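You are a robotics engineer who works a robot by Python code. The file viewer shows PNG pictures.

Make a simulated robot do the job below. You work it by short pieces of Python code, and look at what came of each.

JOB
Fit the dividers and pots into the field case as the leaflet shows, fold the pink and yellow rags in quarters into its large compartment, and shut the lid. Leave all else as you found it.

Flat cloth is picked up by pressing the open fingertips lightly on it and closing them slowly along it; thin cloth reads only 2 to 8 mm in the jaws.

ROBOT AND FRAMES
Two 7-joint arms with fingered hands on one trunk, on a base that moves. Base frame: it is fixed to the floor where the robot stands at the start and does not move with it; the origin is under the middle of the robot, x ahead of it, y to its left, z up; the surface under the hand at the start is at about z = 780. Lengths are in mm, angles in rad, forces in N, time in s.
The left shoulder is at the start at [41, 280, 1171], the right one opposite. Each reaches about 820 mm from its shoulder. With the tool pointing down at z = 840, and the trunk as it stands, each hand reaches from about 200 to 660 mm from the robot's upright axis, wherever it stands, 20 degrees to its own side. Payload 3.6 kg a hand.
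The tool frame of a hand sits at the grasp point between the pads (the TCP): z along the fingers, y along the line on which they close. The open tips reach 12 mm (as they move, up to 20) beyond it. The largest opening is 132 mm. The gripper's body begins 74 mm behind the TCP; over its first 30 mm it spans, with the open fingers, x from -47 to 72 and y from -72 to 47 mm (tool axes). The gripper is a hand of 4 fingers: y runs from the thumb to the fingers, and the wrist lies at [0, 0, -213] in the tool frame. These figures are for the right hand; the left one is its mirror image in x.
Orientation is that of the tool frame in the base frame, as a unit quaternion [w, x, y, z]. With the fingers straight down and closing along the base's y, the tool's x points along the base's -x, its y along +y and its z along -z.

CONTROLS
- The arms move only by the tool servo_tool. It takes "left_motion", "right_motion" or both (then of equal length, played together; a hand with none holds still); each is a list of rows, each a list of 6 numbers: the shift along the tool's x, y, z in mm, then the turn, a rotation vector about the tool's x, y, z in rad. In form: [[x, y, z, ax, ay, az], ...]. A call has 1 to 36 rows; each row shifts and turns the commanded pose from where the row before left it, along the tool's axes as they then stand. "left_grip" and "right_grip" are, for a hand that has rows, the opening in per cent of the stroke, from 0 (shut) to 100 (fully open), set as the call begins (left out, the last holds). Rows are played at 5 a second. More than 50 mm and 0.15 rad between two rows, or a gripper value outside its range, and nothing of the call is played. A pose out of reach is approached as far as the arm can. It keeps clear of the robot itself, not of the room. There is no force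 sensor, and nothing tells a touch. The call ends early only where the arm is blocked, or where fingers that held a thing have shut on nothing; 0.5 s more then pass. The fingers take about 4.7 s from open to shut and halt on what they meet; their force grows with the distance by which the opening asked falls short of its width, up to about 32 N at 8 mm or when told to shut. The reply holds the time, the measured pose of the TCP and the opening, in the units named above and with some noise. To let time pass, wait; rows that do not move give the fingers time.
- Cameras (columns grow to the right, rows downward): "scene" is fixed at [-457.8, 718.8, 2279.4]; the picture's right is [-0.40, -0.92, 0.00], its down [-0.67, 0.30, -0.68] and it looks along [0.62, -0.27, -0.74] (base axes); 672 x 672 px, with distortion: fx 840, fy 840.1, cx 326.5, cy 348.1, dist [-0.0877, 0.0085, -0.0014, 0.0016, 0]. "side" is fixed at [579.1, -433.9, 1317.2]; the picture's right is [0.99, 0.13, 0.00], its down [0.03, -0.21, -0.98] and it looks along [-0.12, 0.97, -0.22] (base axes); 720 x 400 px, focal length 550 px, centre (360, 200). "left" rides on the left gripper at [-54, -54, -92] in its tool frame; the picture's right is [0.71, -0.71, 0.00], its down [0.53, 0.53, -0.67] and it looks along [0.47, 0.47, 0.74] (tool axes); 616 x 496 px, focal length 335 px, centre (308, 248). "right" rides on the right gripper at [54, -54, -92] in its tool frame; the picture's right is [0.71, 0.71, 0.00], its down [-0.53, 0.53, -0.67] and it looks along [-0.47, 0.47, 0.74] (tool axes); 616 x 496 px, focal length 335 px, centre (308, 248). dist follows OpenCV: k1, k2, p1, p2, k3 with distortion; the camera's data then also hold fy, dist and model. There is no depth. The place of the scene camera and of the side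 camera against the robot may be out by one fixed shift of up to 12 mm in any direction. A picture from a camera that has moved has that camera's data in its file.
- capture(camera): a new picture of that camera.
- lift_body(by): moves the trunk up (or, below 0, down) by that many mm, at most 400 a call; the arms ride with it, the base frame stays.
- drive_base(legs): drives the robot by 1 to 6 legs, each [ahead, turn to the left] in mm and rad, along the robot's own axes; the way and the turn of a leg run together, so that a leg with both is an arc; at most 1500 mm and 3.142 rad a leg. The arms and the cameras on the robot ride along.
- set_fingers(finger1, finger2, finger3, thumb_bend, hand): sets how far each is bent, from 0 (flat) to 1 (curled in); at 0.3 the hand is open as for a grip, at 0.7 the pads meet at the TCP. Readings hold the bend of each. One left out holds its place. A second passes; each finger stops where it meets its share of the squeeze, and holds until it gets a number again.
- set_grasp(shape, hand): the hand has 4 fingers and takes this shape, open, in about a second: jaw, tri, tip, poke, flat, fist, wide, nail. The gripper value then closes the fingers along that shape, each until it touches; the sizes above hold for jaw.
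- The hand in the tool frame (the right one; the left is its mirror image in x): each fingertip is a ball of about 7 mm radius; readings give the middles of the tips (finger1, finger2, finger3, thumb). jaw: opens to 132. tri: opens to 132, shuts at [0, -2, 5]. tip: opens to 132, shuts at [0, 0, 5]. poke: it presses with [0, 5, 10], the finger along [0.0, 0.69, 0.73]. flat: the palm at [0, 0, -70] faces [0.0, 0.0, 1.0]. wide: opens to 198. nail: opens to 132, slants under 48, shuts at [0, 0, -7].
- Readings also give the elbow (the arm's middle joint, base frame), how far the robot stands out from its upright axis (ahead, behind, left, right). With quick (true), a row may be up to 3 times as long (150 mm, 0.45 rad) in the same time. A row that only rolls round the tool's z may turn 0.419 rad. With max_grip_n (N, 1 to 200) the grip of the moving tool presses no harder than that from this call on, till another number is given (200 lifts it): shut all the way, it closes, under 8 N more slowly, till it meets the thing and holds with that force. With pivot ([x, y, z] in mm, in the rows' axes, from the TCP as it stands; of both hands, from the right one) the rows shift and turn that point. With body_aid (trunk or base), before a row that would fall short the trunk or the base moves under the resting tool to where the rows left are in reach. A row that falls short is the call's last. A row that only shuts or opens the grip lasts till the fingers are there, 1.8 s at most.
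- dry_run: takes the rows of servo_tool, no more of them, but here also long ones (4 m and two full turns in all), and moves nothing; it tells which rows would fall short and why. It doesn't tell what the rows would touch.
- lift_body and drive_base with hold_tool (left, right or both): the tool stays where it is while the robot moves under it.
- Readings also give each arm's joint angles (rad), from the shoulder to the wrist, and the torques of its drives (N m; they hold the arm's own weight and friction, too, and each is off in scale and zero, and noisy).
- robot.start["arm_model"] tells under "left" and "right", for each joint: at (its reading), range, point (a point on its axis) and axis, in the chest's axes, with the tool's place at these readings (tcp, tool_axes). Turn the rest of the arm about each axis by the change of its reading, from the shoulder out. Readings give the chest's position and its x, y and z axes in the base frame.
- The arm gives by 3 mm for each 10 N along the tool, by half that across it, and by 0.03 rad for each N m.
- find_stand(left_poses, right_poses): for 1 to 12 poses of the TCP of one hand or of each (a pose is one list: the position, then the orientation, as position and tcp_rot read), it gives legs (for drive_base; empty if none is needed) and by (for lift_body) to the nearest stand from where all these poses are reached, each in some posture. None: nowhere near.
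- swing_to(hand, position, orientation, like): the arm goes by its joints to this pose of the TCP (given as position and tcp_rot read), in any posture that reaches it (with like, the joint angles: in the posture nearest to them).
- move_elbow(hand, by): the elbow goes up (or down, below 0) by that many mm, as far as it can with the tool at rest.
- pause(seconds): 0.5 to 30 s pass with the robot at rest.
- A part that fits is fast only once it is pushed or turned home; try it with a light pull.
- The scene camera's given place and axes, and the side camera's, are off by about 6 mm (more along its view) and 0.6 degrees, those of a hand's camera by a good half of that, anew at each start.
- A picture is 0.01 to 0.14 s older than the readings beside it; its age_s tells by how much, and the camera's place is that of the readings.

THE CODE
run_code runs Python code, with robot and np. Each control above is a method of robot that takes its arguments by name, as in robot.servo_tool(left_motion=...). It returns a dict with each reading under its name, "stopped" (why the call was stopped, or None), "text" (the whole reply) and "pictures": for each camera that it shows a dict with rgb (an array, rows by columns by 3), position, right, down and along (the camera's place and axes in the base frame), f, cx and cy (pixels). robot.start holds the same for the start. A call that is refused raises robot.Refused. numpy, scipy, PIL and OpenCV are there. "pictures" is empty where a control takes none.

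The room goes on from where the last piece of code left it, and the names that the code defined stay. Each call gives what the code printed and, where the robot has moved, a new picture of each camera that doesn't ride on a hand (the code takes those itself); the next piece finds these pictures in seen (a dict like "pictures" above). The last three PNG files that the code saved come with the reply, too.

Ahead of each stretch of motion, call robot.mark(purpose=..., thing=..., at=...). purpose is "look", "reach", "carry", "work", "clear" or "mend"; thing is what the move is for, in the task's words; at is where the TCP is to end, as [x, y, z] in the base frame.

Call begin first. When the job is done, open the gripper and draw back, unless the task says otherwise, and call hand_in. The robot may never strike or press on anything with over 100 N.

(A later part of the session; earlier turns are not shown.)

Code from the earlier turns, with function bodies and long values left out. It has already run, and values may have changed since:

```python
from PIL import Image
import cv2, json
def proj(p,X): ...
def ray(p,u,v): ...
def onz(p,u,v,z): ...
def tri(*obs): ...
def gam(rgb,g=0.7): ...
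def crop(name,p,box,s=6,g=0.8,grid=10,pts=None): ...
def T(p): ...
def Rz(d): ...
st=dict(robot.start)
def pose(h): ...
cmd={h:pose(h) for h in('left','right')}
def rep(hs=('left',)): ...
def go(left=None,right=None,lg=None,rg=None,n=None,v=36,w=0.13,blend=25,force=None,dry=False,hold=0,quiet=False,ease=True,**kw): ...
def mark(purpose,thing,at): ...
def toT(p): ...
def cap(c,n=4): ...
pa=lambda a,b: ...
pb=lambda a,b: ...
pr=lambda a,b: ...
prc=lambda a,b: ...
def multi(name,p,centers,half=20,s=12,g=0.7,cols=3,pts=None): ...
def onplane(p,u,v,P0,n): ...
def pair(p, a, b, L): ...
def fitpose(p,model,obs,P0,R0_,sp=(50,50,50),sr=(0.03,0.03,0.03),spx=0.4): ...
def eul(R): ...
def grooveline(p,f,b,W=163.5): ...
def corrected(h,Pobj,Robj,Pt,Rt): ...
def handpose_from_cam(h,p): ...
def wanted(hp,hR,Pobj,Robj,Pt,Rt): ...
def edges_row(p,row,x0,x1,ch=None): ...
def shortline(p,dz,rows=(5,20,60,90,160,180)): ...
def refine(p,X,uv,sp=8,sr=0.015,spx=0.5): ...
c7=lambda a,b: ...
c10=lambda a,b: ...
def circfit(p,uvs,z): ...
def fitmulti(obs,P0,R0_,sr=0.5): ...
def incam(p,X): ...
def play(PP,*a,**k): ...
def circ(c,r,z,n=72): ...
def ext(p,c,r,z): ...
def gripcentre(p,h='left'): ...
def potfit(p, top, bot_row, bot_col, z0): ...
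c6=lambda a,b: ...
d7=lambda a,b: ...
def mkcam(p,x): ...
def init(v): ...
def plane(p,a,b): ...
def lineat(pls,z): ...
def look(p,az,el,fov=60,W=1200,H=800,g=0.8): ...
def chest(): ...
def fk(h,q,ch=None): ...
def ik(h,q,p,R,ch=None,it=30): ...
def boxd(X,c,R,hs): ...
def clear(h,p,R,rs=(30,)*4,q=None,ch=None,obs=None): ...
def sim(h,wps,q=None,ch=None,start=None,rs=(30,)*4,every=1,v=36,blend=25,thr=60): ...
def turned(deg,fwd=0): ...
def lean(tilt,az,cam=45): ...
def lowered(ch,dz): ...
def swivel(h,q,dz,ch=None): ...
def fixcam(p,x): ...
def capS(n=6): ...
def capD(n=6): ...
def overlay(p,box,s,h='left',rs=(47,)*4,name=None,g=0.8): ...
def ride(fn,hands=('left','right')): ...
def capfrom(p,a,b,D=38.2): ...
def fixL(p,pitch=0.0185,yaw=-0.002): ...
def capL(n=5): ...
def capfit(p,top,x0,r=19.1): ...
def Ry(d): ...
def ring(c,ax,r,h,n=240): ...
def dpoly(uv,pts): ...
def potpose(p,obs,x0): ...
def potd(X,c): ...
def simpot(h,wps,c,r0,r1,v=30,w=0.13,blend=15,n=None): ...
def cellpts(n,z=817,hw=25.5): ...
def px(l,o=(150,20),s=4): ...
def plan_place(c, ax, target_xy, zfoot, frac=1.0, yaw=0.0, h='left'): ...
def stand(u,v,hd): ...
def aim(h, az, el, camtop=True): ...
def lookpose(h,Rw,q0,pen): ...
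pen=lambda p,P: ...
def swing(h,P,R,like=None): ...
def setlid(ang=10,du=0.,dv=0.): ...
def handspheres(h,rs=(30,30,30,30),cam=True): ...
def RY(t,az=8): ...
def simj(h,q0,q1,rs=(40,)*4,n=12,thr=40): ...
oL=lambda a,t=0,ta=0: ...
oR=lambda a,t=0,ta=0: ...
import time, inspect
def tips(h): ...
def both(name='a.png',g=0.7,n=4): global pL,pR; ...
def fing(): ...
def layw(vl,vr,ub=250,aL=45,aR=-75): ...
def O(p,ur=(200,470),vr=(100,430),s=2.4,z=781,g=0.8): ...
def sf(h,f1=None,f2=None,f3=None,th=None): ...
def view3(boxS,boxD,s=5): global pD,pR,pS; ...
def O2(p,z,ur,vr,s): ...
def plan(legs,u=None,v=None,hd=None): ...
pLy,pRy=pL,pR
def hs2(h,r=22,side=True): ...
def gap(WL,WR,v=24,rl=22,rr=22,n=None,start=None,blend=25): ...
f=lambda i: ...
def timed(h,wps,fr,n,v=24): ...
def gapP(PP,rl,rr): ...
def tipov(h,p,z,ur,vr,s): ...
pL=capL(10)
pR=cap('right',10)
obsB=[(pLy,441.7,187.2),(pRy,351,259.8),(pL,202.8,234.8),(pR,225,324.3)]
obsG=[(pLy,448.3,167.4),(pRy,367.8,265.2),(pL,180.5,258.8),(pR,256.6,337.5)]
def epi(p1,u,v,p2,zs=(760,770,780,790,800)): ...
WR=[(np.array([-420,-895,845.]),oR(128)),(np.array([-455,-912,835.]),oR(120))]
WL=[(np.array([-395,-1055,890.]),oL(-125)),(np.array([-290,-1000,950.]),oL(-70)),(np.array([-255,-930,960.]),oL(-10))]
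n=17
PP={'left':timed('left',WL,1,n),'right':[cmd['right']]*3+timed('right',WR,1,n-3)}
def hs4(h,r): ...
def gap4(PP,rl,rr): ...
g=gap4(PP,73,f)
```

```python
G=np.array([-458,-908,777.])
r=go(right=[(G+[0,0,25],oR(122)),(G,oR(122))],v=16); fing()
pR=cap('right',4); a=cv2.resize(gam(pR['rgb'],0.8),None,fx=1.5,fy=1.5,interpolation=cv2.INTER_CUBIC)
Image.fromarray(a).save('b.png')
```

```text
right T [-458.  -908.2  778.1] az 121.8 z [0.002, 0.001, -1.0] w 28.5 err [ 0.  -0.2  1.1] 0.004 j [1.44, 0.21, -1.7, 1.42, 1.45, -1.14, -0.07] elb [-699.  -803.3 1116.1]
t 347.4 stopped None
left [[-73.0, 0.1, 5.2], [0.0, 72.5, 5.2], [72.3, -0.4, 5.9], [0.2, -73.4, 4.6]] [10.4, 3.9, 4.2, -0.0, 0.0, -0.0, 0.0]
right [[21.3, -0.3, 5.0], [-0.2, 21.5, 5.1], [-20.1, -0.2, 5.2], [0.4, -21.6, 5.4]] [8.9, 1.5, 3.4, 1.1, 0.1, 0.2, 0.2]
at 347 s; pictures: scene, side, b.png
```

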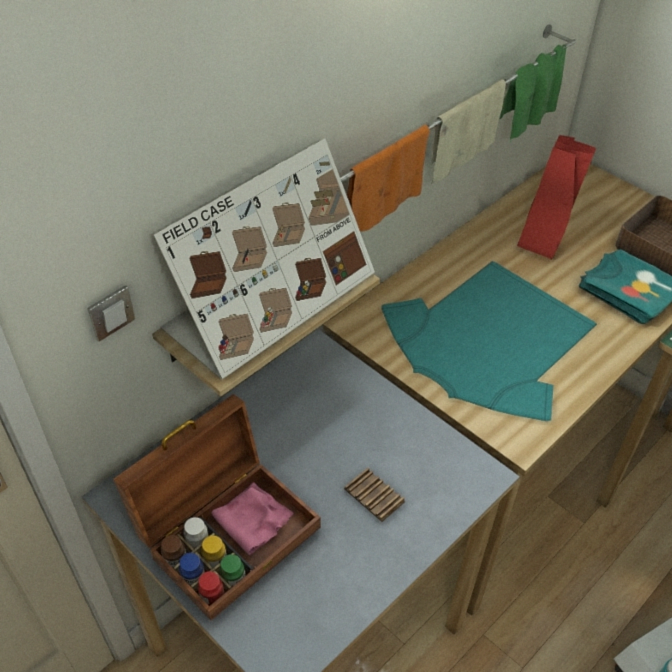

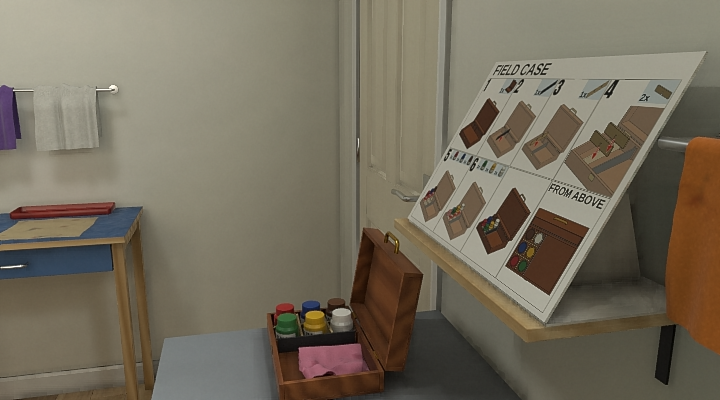

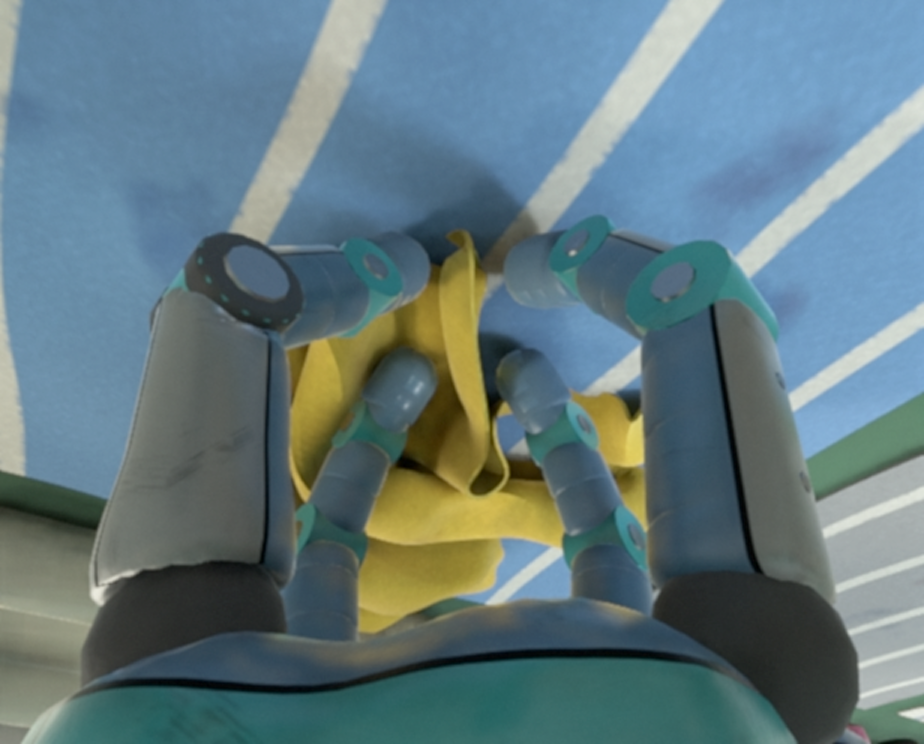

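```python
r=go(right=[cmd['right']],n=6,rg=0,force=30); fing()
both(g=0.9)
```

```text
right T [-457.3 -908.1  778.9] az 121.9 z [0.003, -0.001, -1.0] w 0.0 err [ 0.7 -0.1  1.9] 0.003 j [1.44, 0.21, -1.69, 1.42, 1.45, -1.14, -0.07] elb [-699.  -803.3 1116.1]
t 350.2 stopped None
left [[-73.0, 0.1, 5.2], [0.0, 72.5, 5.2], [72.3, -0.4, 5.9], [0.2, -73.4, 4.6]] [10.5, 4.1, 4.2, 0.2, 0.0, 0.0, 0.0]
right [[5.2, -0.3, 6.1], [0.0, 6.7, 8.9], [-9.7, -0.8, 6.6], [0.7, -7.6, 5.1]] [8.7, 2.3, 3.1, 0.2, 0.0, -0.1, 0.2]
at 350 s; pictures: scene, side, a.png
```

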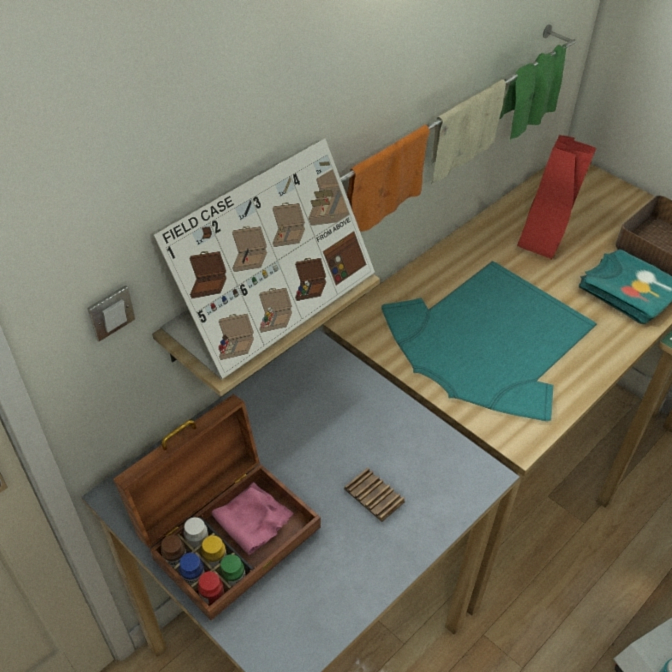

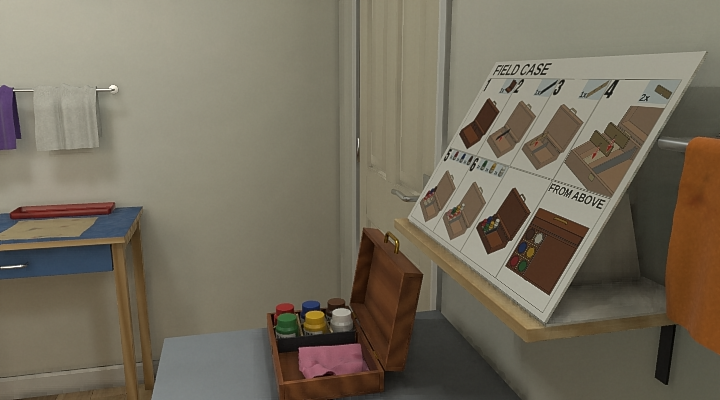

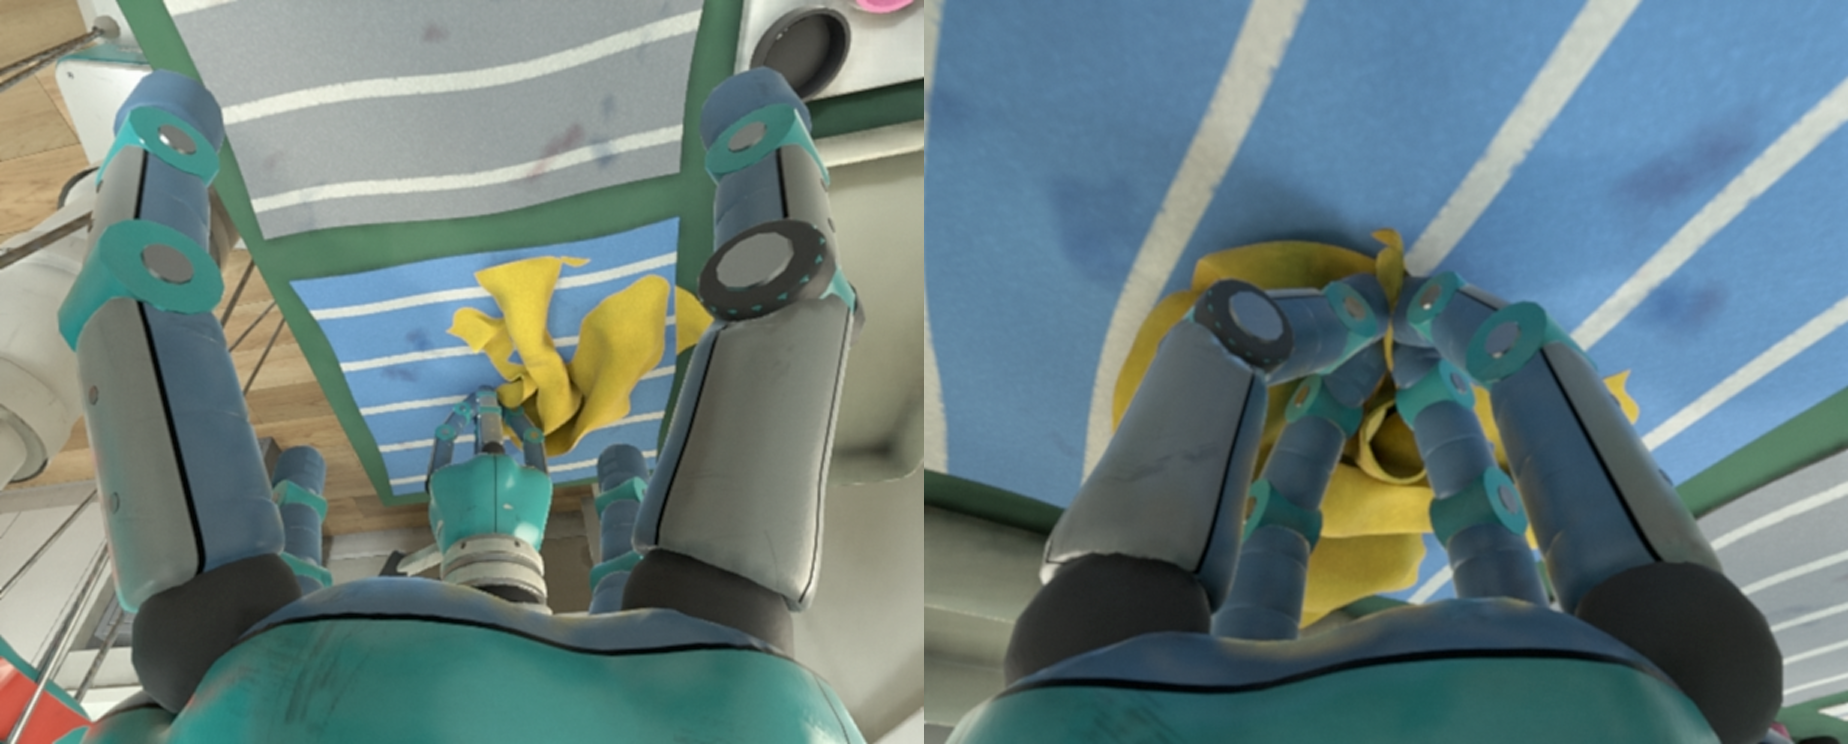

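```python
mark('carry','yellow rag',(-470,-860,1120))
r=go(right=[(np.array([-458,-912,880.]),oR(122))],v=18); fing()
both(g=0.9)
```

```text
right T [-458.1 -911.2  880. ] az 122.0 z [0.001, 0.003, -1.0] w 0.0 err [-0.1  0.8 -0. ] 0.003 j [1.61, 0.32, -1.58, 1.56, 1.6, -1.26, -0.04] elb [-714.3 -808.2 1183.1]
t 352.0 stopped None
left [[-73.0, 0.1, 5.2], [0.0, 72.5, 5.2], [72.3, -0.4, 5.9], [0.2, -73.4, 4.6]] [10.4, 3.8, 4.4, 0.2, 0.0, 0.0, 0.0]
right [[5.2, -0.3, 6.1], [0.0, 6.7, 8.9], [-9.7, -0.8, 6.6], [0.7, -7.6, 5.1]] [9.8, 2.5, 4.7, -0.5, 0.1, -0.1, 0.2]
at 352 s; pictures: scene, side, a.png
```

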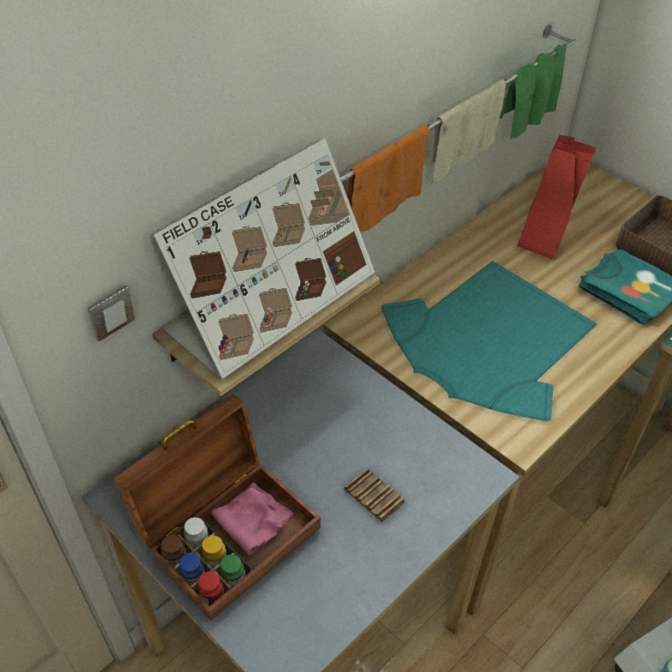

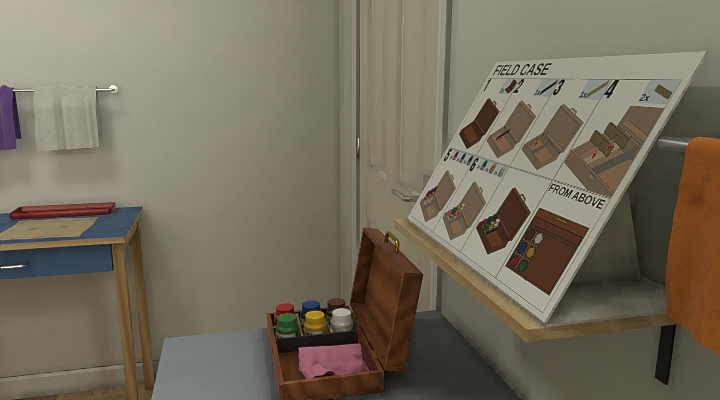

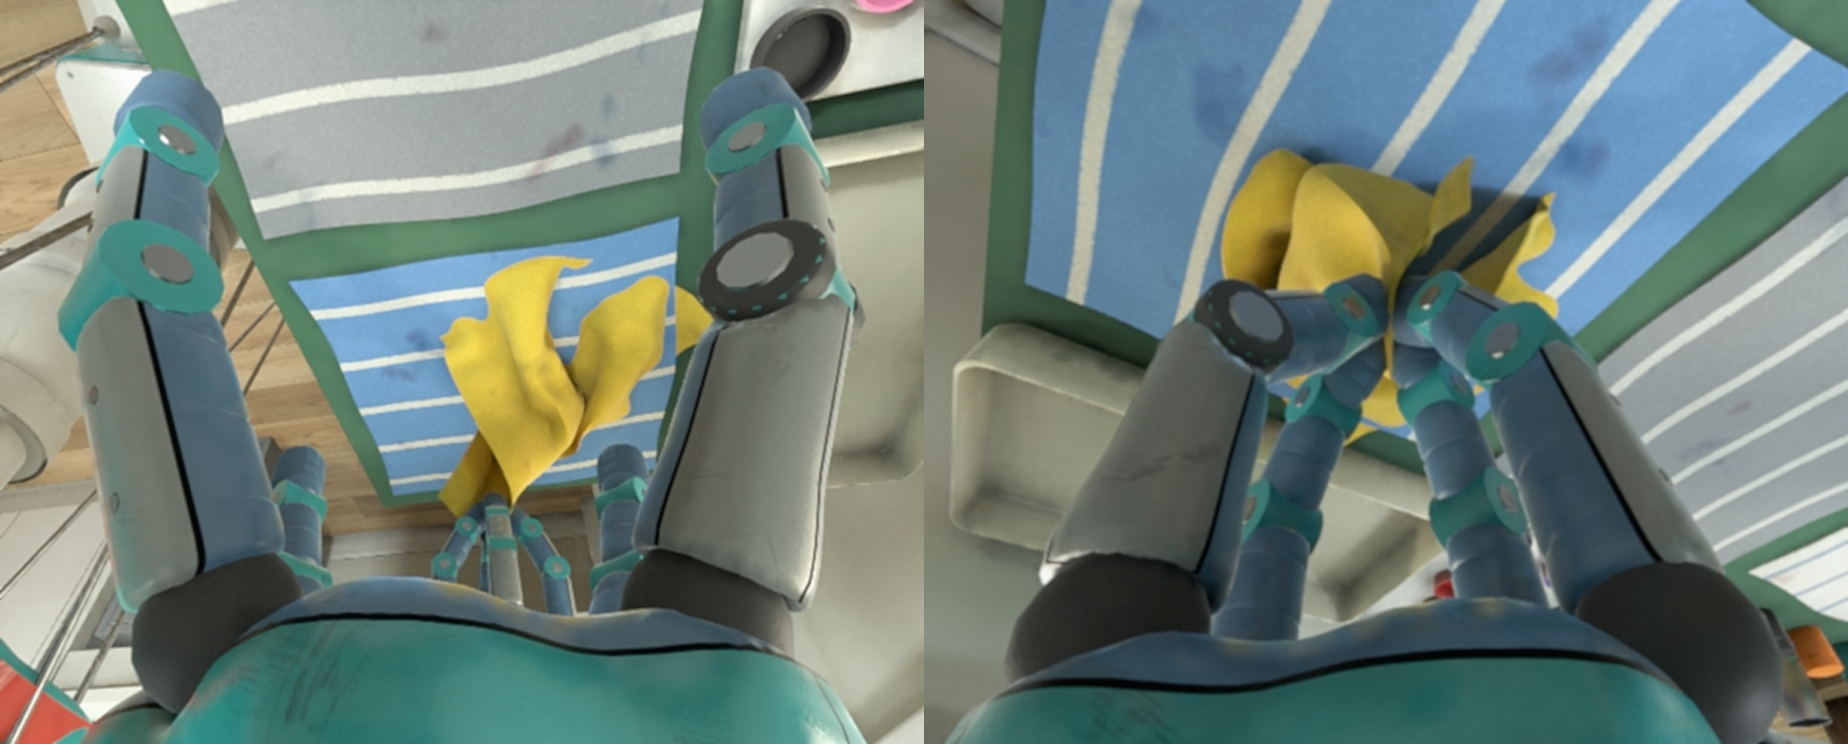

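```python
def rel(x,y,z):
    b=st['robot x, y, heading']; o=T(np.r_[b[:2],0]); h=b[2]-np.radians(20)
    return np.array([o[0]+x*np.cos(h)-y*np.sin(h),o[1]+x*np.sin(h)+y*np.cos(h),z])
def HD(): return np.degrees(st['robot x, y, heading'][2])-20
h=HD()
WR=[(np.array([-475,-912,990.]),oR(135)),(rel(400,-70,1105),oR(152))]
RLp=oL(h,55,h-90)
WL=[(rel(400,115,975),RLp)]
sim('right',WR,every=3,thr=0); ql=sim('left',WL,every=3,thr=0)
n=17; PP={'left':timed('left',WL,1,n),'right':timed('right',WR,0.9,n)}
gap4(PP,lambda i:max(40,73-2.6*i),8)
print(sim('left',[(rel(400,0,905),RLp),(rel(400,110,1080),oL(h))],q=ql,start=WL[0],every=4,thr=0))
```

```text
0 [-461. -912.  898.] elb [-718. -807. 1193.] q [1.64, 0.34, -1.57, 1.58, 1.62, -1.28, -0.09] e0.000 {}
3 [-483. -910. 1002.] elb [-746. -794. 1251.] q [1.77, 0.49, -1.43, 1.66, 1.78, -1.42, -0.35] e0.000 {}
6 [-543. -898. 1090.] elb [-798. -761. 1293.] q [1.84, 0.71, -1.31, 1.75, 1.91, -1.57, -0.66] e0.000 {}
7 [-553. -896. 1105.] elb [-805. -754. 1298.] q [1.85, 0.74, -1.29, 1.75, 1.93, -1.6, -0.72] e0.000 {}
0 [-259. -930.  960.] elb [  34. -909. 1208.] q [1.38, 1.18, -1.29, 2.24, -1.57, 1.42, 2.17] e0.000 {}
3 [-283. -933.  964.] elb [  53. -898. 1202.] q [1.31, 1.23, -1.25, 2.32, -1.68, 1.24, 1.9] e0.000 {}
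6 [-307. -936.  966.] elb [  70. -886. 1192.] q [1.23, 1.28, -1.21, 2.33, -1.73, 1.01, 1.56] e0.000 {}
9 [-331. -939.  970.] elb [  80. -878. 1179.] q [1.15, 1.3, -1.19, 2.28, -1.65, 0.79, 1.1] e0.000 {}
12 [-355. -941.  972.] elb [  77. -880. 1156.] q [1.06, 1.25, -1.15, 2.17, -1.37, 0.66, 0.48] e0.000 {}
15 [-374. -944.  975.] elb [  63. -885. 1121.] q [0.96, 1.14, -1.04, 2.02, -1.11, 0.74, -0.06] e0.000 {}
[97, 89, 80, 73, 70, 68, 72, 80, 91, 103, 117, 132, 149, 165, 172, 171, 170]
0 [-388. -940.  966.] elb [  53. -891. 1115.] q [0.97, 1.1, -1.07, 2.01, -1.16, 0.71, -0.03] e0.000 {}
4 [-478. -916.  916.] elb [ -33. -928. 1094.] q [1.11, 0.82, -1.29, 1.9, -1.49, 0.59, 0.29] e0.000 {}
8 [-426. -930. 1003.] elb [ -53. -944. 1217.] q [1.52, 0.9, -1.32, 1.97, -1.4, 1.08, 0.57] e0.000 {}
12 [-379. -942. 1080.] elb [ -90. -932. 1294.] q [1.82, 0.85, -1.36, 1.85, -1.23, 1.53, 0.59] e0.000 {}
[ 1.8  0.8 -1.4  1.9 -1.2  1.5  0.6]
at 352 s; pictures: none, as the robot has not moved
```

```python
r=play(PP,lg=55); fing()
time.sleep(2)
both(g=0.9,n=6)
```

```text
left T [-373.9 -943.4  974.7] az -105.0 z [-0.792, 0.21, -0.573] w 72.6 err [ 0.5  0.3 -0.3] 0.004 j [0.94, 1.14, -1.01, 2.03, -1.13, 0.75, -0.05] elb [  65.  -883.3 1117. ]
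right T [-553.5 -895.7 1105. ] az 151.9 z [-0.003, 0.003, -1.0] w 0.0 err [-0.3  0.4 -0. ] 0.004 j [1.84, 0.73, -1.27, 1.75, 1.92, -1.62, -0.71] elb [-804.9 -755.1 1296. ]
t 356.3 stopped None
left [[-43.4, -0.2, 5.0], [-0.3, 42.5, 4.3], [43.3, 0.5, 5.9], [0.3, -42.5, 4.5]] [10.0, 5.6, 5.2, 1.2, 0.3, -0.4, -0.0]
right [[5.2, -0.3, 6.1], [0.0, 6.7, 8.9], [-9.7, -0.8, 6.6], [0.7, -7.6, 5.1]] [9.8, 2.3, 4.5, -1.8, 0.1, -0.0, 0.1]
at 359 s; pictures: scene, side, a.png
```

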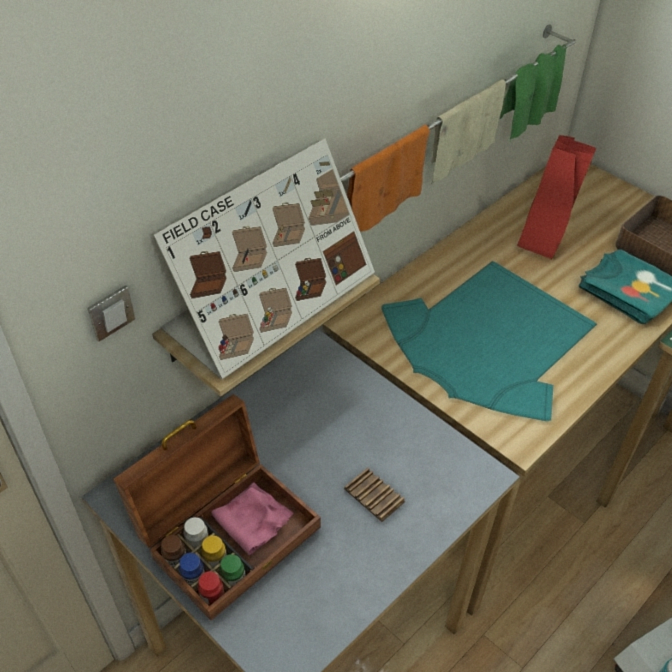

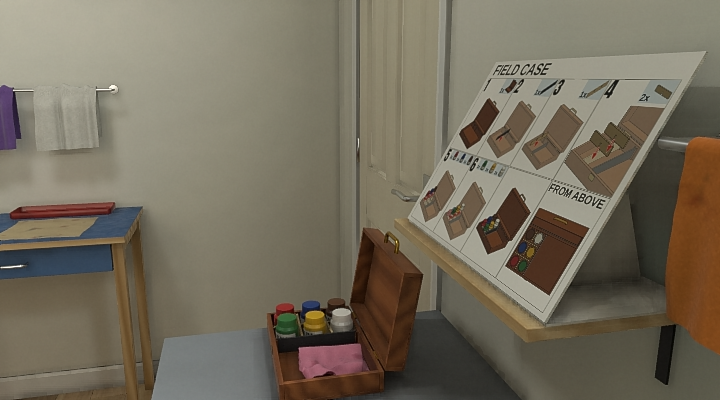

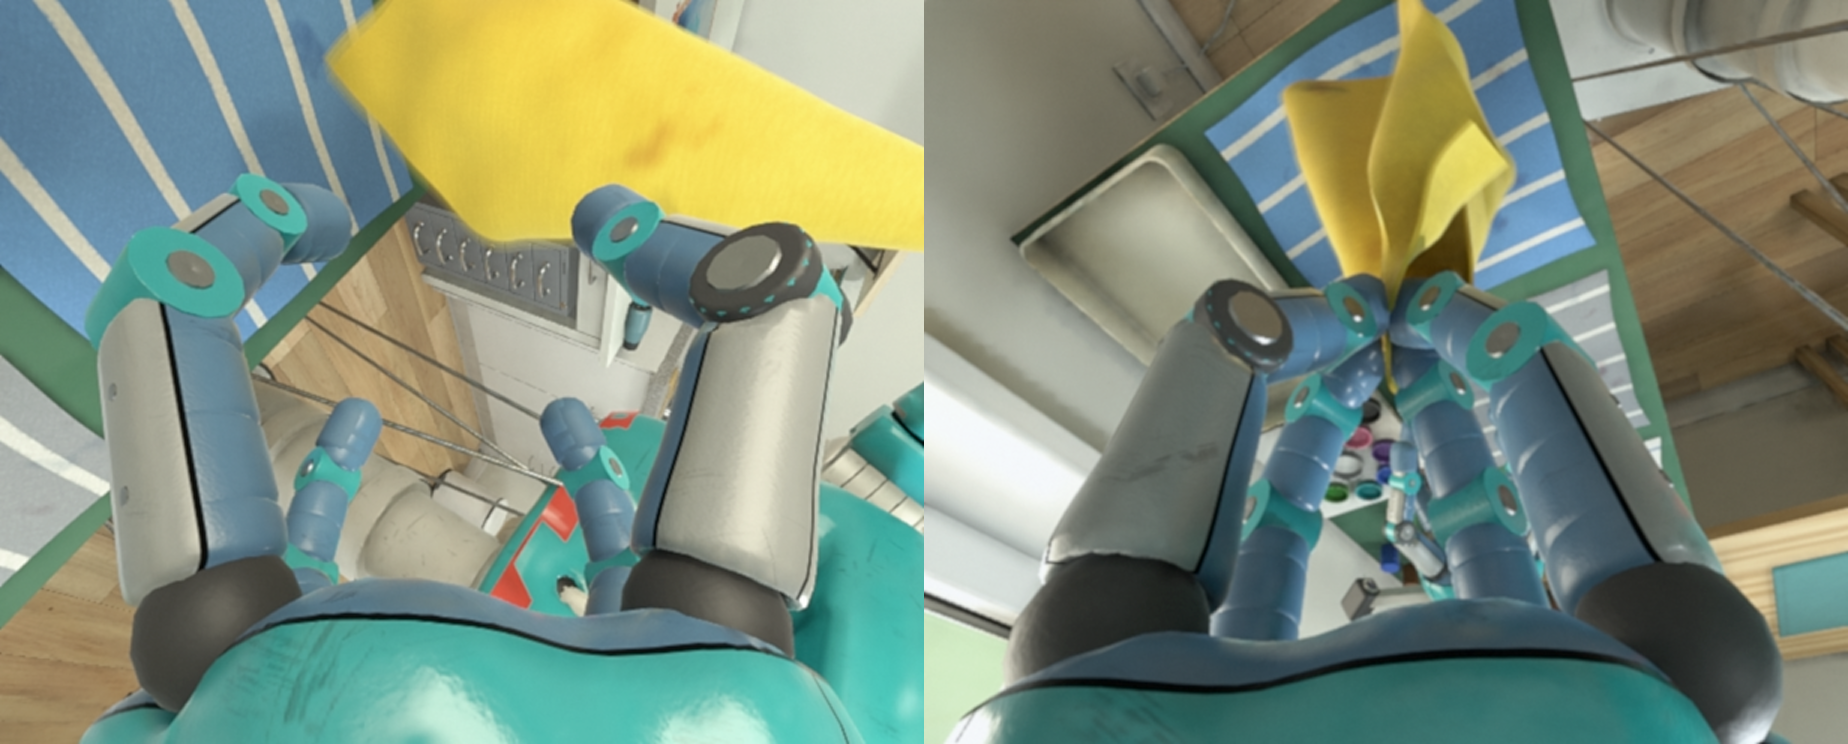

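```python
time.sleep(3)
both(g=1.0,n=5)
imL,cL=look(pL,150,-22,95,1100,1100,1.1); 
Image.fromarray(np.hstack([imL,crop(None,pR,(220,0,420,220),5,0.9)])).save('b.png')
print(pL['position'],pR['position'],st['time_s'])
```

```text
[ -319.9 -1037.   1028.1] [-620.5 -859.4 1197.3] 356.3
at 361 s; pictures: a.png
```

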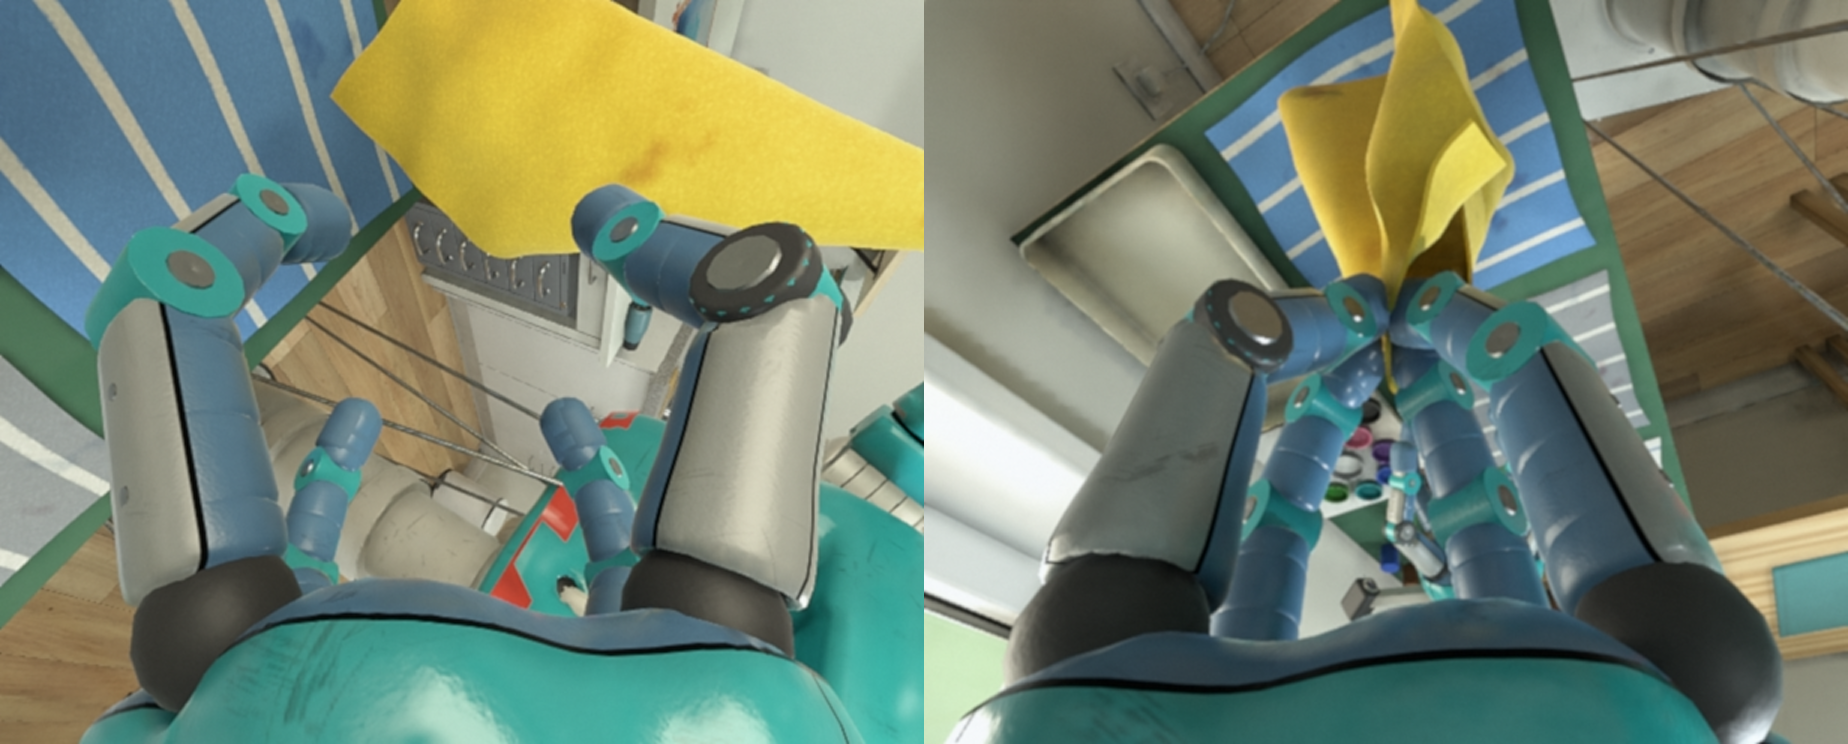

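```python
pL=capL(5); pR=cap('right',5)
imL,cL=look(pL,150,-22,95,900,900,1.1)
Image.fromarray(imL).save('b.png')
crop('c.png',pR,(220,0,420,220),5,0.9);
```

```text
at 361 s; pictures: b.png, c.png
```

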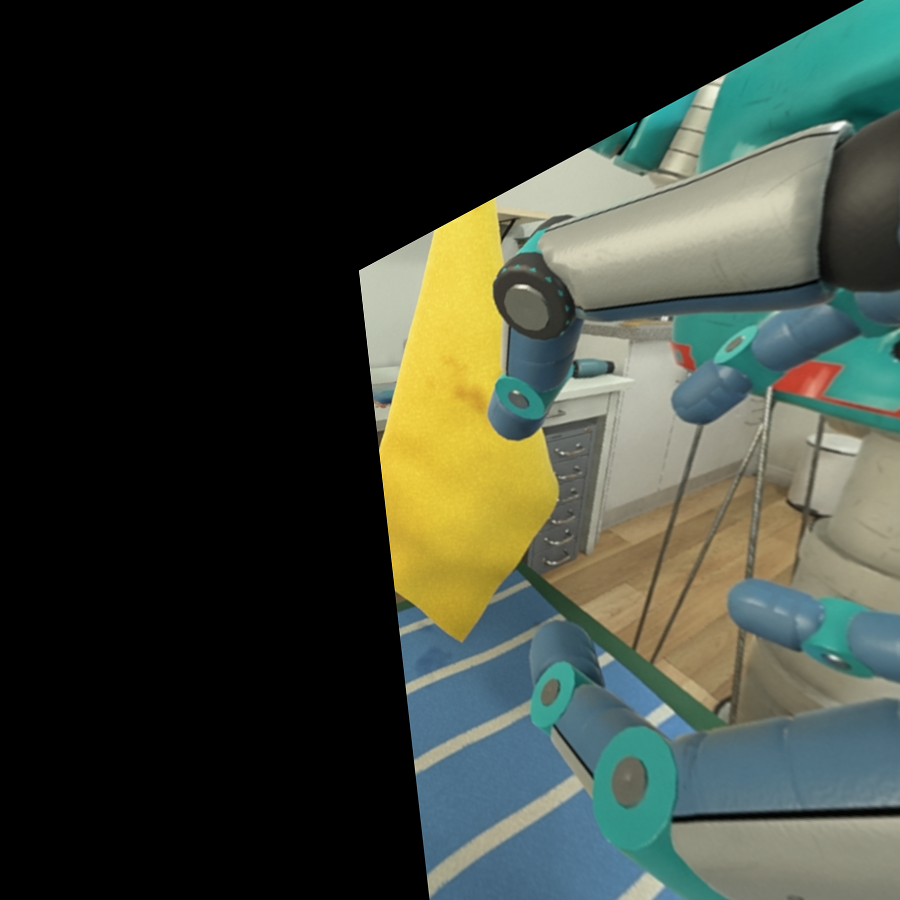

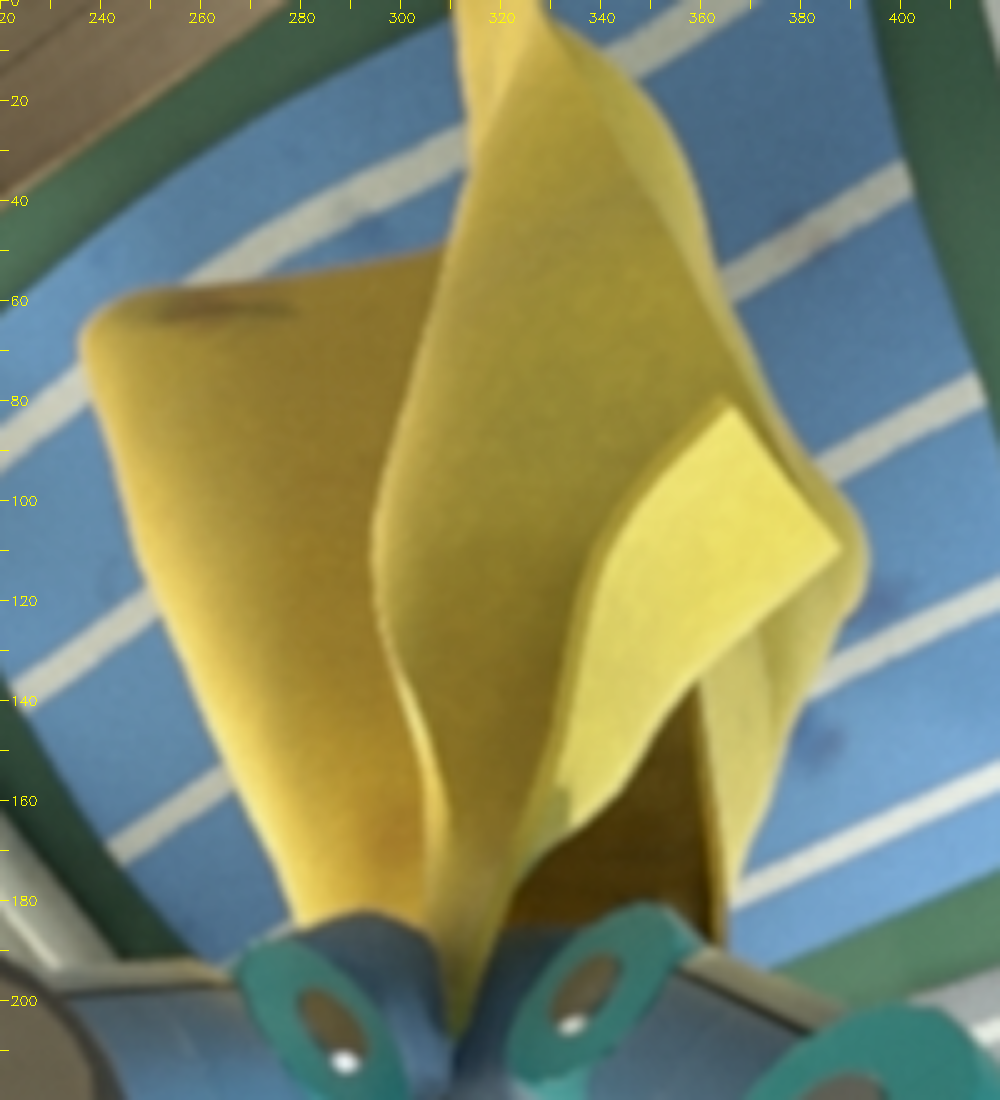

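```python
crop('a.png',pL,(200,0,616,220),4,1.3,grid=20)
def torel(X):
    b=st['robot x, y, heading']; o=T(np.r_[b[:2],0]); return (Rz(-HD())@(np.asarray(X)-o)).round()
def epi2(p1,u,v,p2,ds):
    d=ray(p1,u,v); print((u,v),[(torel(p1['position']+d*s).tolist(),proj(p2,(p1['position']+d*s)[None])[0].round().tolist()) for s in ds])
for u,v in [(335,171),(375,169),(300,147),(221,64),(600,166)]: epi2(pL,u,v,pR,(260,280,300,320,340))
```

```text
(335, 171) [([355.0, -7.0, 913.0], [372.0, 142.0]), ([346.0, -23.0, 904.0], [379.0, 119.0]), ([336.0, -38.0, 895.0], [387.0, 95.0]), ([327.0, -53.0, 886.0], [395.0, 70.0]), ([318.0, -68.0, 877.0], [403.0, 45.0])]
(375, 169) [([358.0, -22.0, 938.0], [371.0, 140.0]), ([349.0, -38.0, 931.0], [379.0, 114.0]), ([340.0, -55.0, 925.0], [388.0, 86.0]), ([331.0, -71.0, 918.0], [397.0, 57.0]), ([322.0, -87.0, 911.0], [406.0, 27.0])]
(300, 147) [([371.0, 1.0, 887.0], [353.0, 142.0]), ([362.0, -14.0, 876.0], [358.0, 121.0]), ([354.0, -28.0, 865.0], [363.0, 100.0]), ([346.0, -43.0, 854.0], [369.0, 78.0]), ([338.0, -58.0, 843.0], [374.0, 56.0])]
(221, 64) [([424.0, 22.0, 838.0], [305.0, 151.0]), ([420.0, 9.0, 824.0], [306.0, 134.0]), ([416.0, -4.0, 809.0], [307.0, 117.0]), ([412.0, -17.0, 795.0], [307.0, 101.0]), ([408.0, -30.0, 780.0], [308.0, 84.0])]
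(600, 166) [([385.0, -49.0, 1064.0], [346.0, 209.0]), ([378.0, -68.0, 1067.0], [356.0, 175.0]), ([371.0, -86.0, 1069.0], [368.0, 134.0]), ([364.0, -105.0, 1072.0], [383.0, 83.0]), ([357.0, -123.0, 1075.0], [403.0, 16.0])]
at 361 s; pictures: a.png
```

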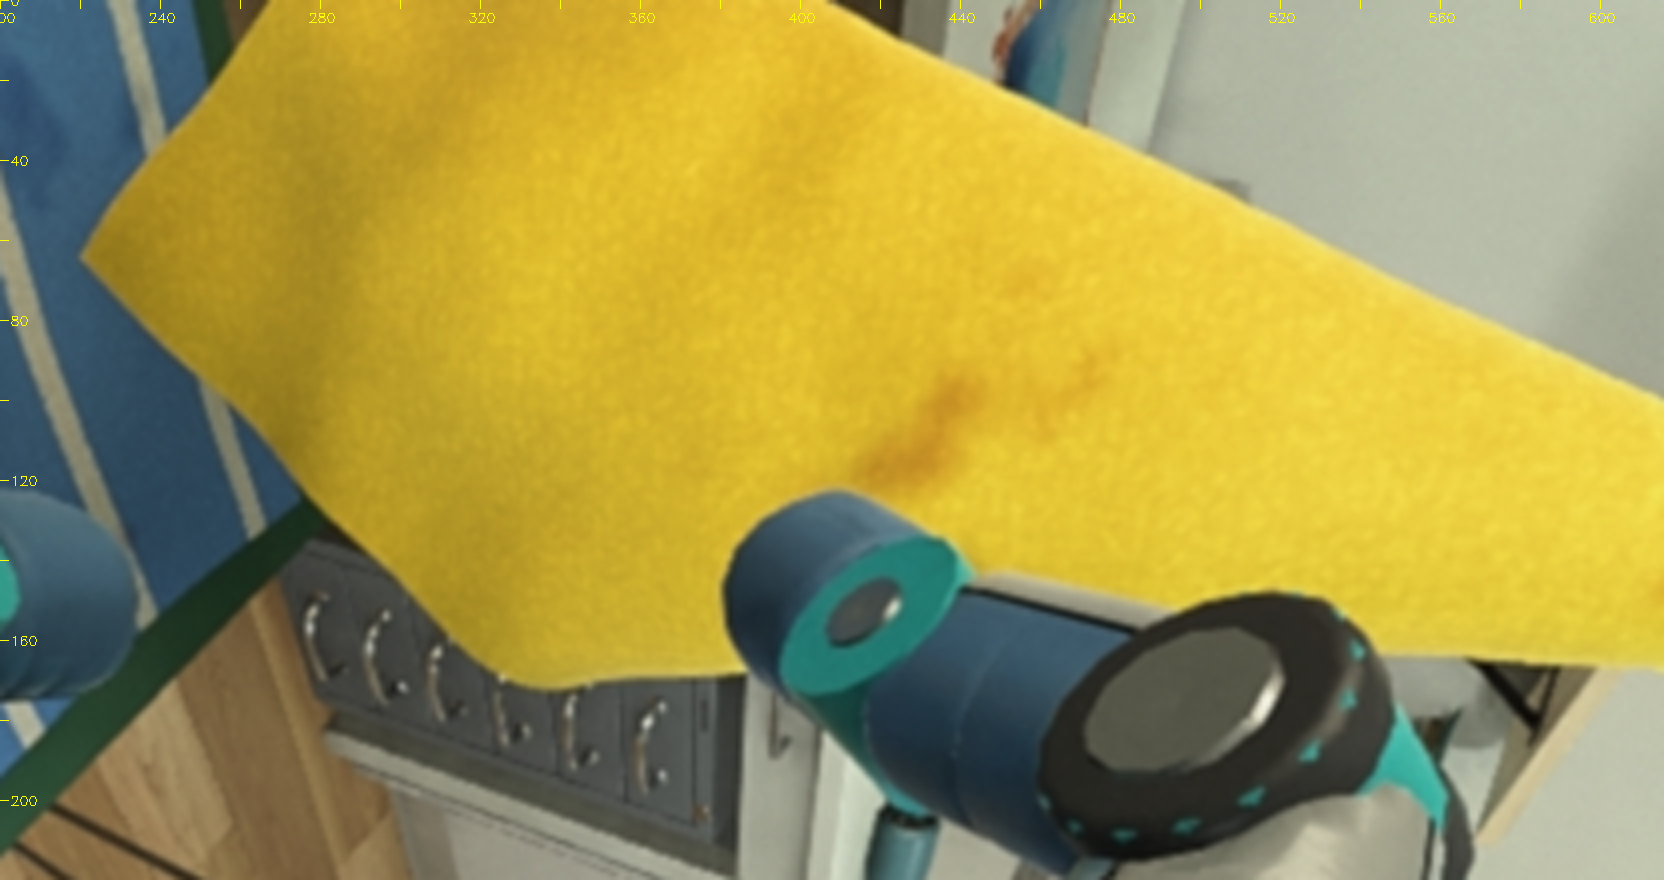

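```python
def plan(legs,off=35):
    b=st['robot x, y, heading']; o=T(np.r_[b[:2],0])[:2]; h=b[2]-np.radians(20)
    c=o+off*np.array([np.cos(h),np.sin(h)])
    for L,a in legs:
        ch=L*np.sinc(a/2/np.pi); c=c+ch*np.array([np.cos(h+a/2),np.sin(h+a/2)]); h+=a
        print((c-off*np.array([np.cos(h),np.sin(h)])).round(),round(np.degrees(h),1))
legs=[[-600,0.08],[-130,1.45],[235,0.51]]
plan(legs)
```

```text
[-254.   58.] -100.3
[-356.  136.] -17.2
[-124.  108.] 12.0
at 361 s; pictures: none, as the robot has not moved
```

```python
legs=[[-620,0.08],[-120,1.45],[235,0.51]]
mark('carry','yellow rag',(295,150,1105))
r=ride(lambda: robot.drive_base(legs=legs))
b=st['robot x, y, heading']; print(T(np.r_[b[:2],0]),HD()); rep(('left','right'))
time.sleep(3.5)
both(g=1.0)
```

```text
base [-91.9, 61.1, 0.497] stopped None t 370.0
[-65.5  88.8   0. ] 8.476002418001915
left T [317.6 263.7 975.4] az 8.6 z [0.124, -0.812, -0.57] w 72.6 err [-0.4  0.4 -0.3] 0.004 j [0.94, 1.14, -1.0, 2.03, -1.12, 0.75, -0.06] elb [  85.4  641.5 1117. ]
right T [ 345.3   80.1 1104.5] az -94.7 z [-0.003, 0.004, -1.0] w 0.0 err [-0.2 -0.5 -0. ] 0.004 j [1.83, 0.73, -1.27, 1.75, 1.92, -1.62, -0.7] elb [ 316.1 -207.5 1295.1]
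t 370.0 stopped None
at 374 s; pictures: scene, side, a.png
```

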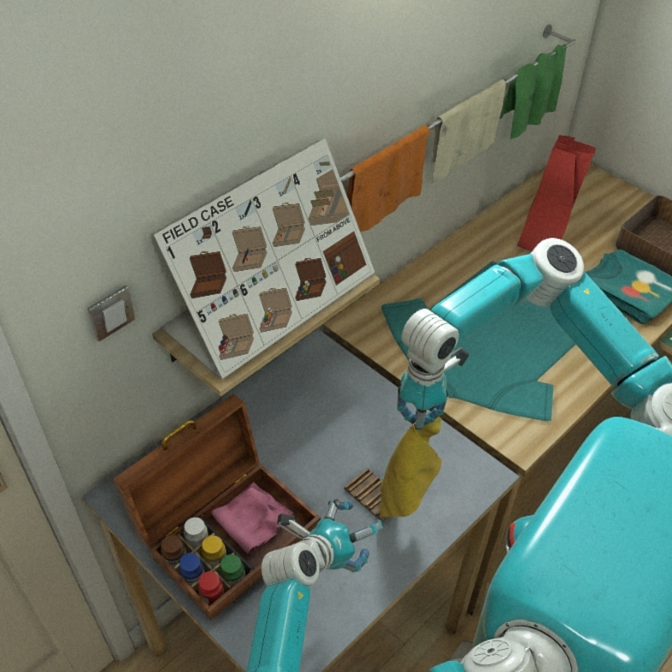

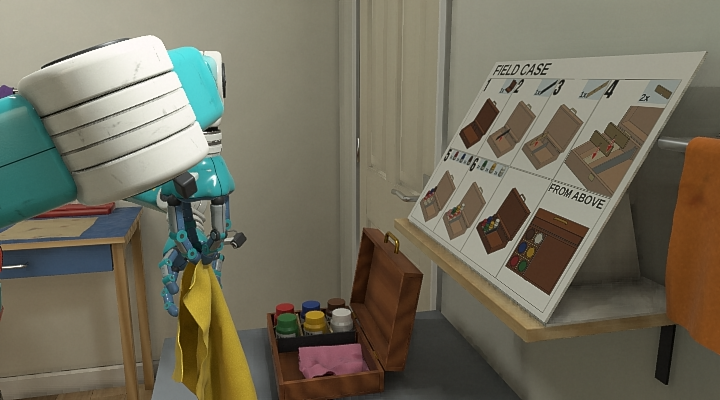

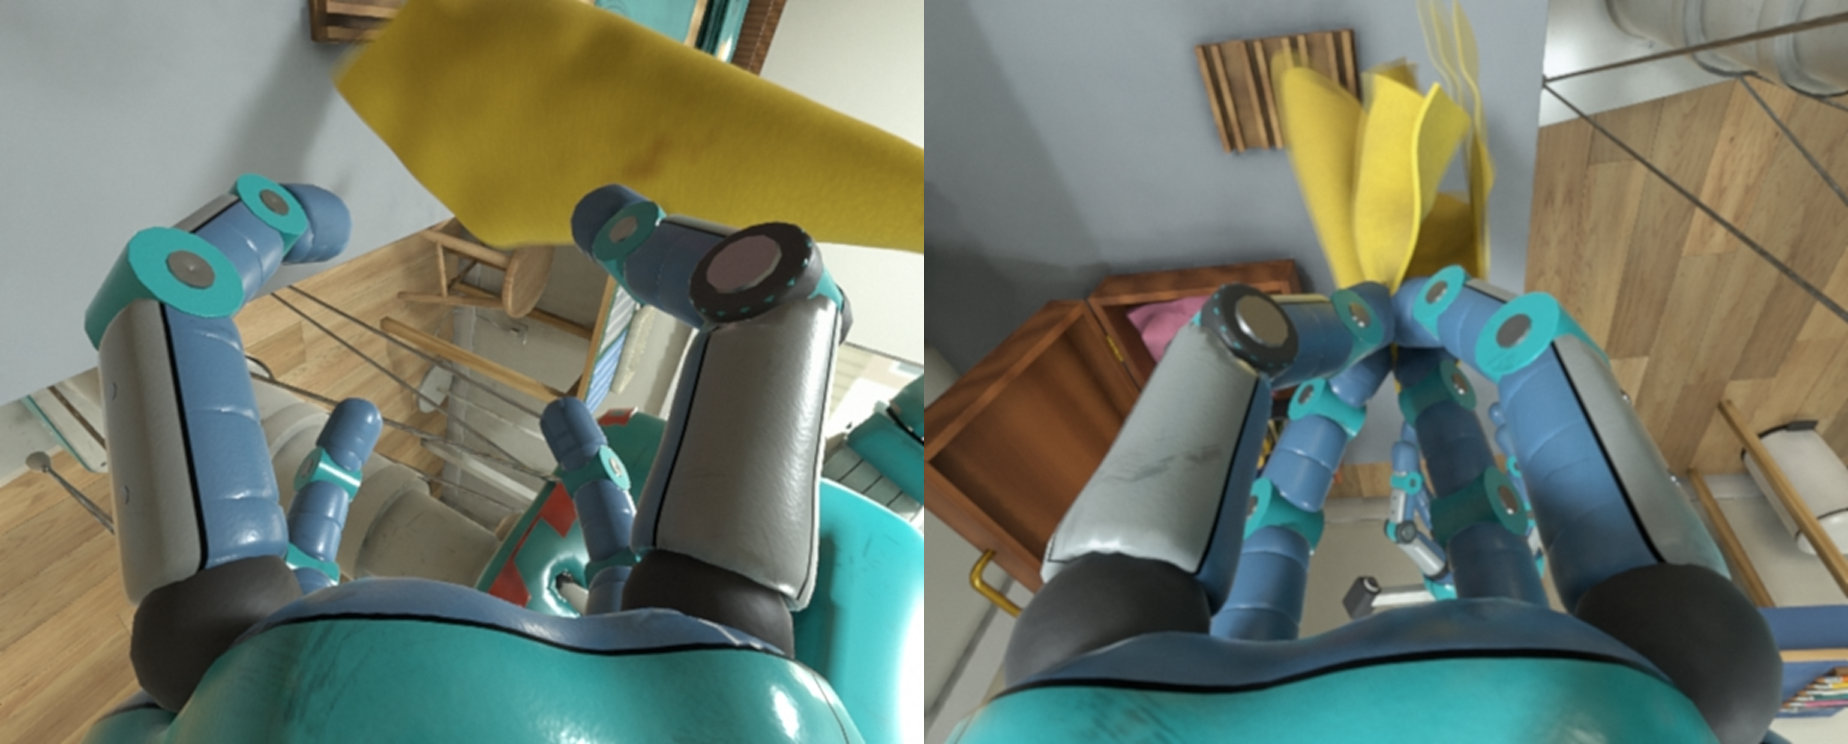

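```python
time.sleep(3.5); fing()
pL=capL(3); pR=cap('right',3); pS=capS(4); pD=capD(4)
crop('a.png',pR,(220,0,420,290),4,0.8)
crop('b.png',pD,(150,220,290,400),6,0.7)
crop('c.png',pS,(360,390,470,530),8,0.7);
```

```text
left [[-43.4, -0.2, 5.0], [-0.3, 42.5, 4.3], [43.3, 0.5, 5.9], [0.3, -42.5, 4.5]] [8.6, 9.0, 4.4, 1.5, 0.3, -0.2, 0.1]
right [[4.7, -0.2, 4.8], [0.0, 6.7, 8.9], [-6.5, 0.2, 5.1], [-1.3, -5.3, 5.1]] [9.6, 0.7, 4.7, -1.5, 0.1, 0.3, 0.1]
at 378 s; pictures: a.png, b.png, c.png
```

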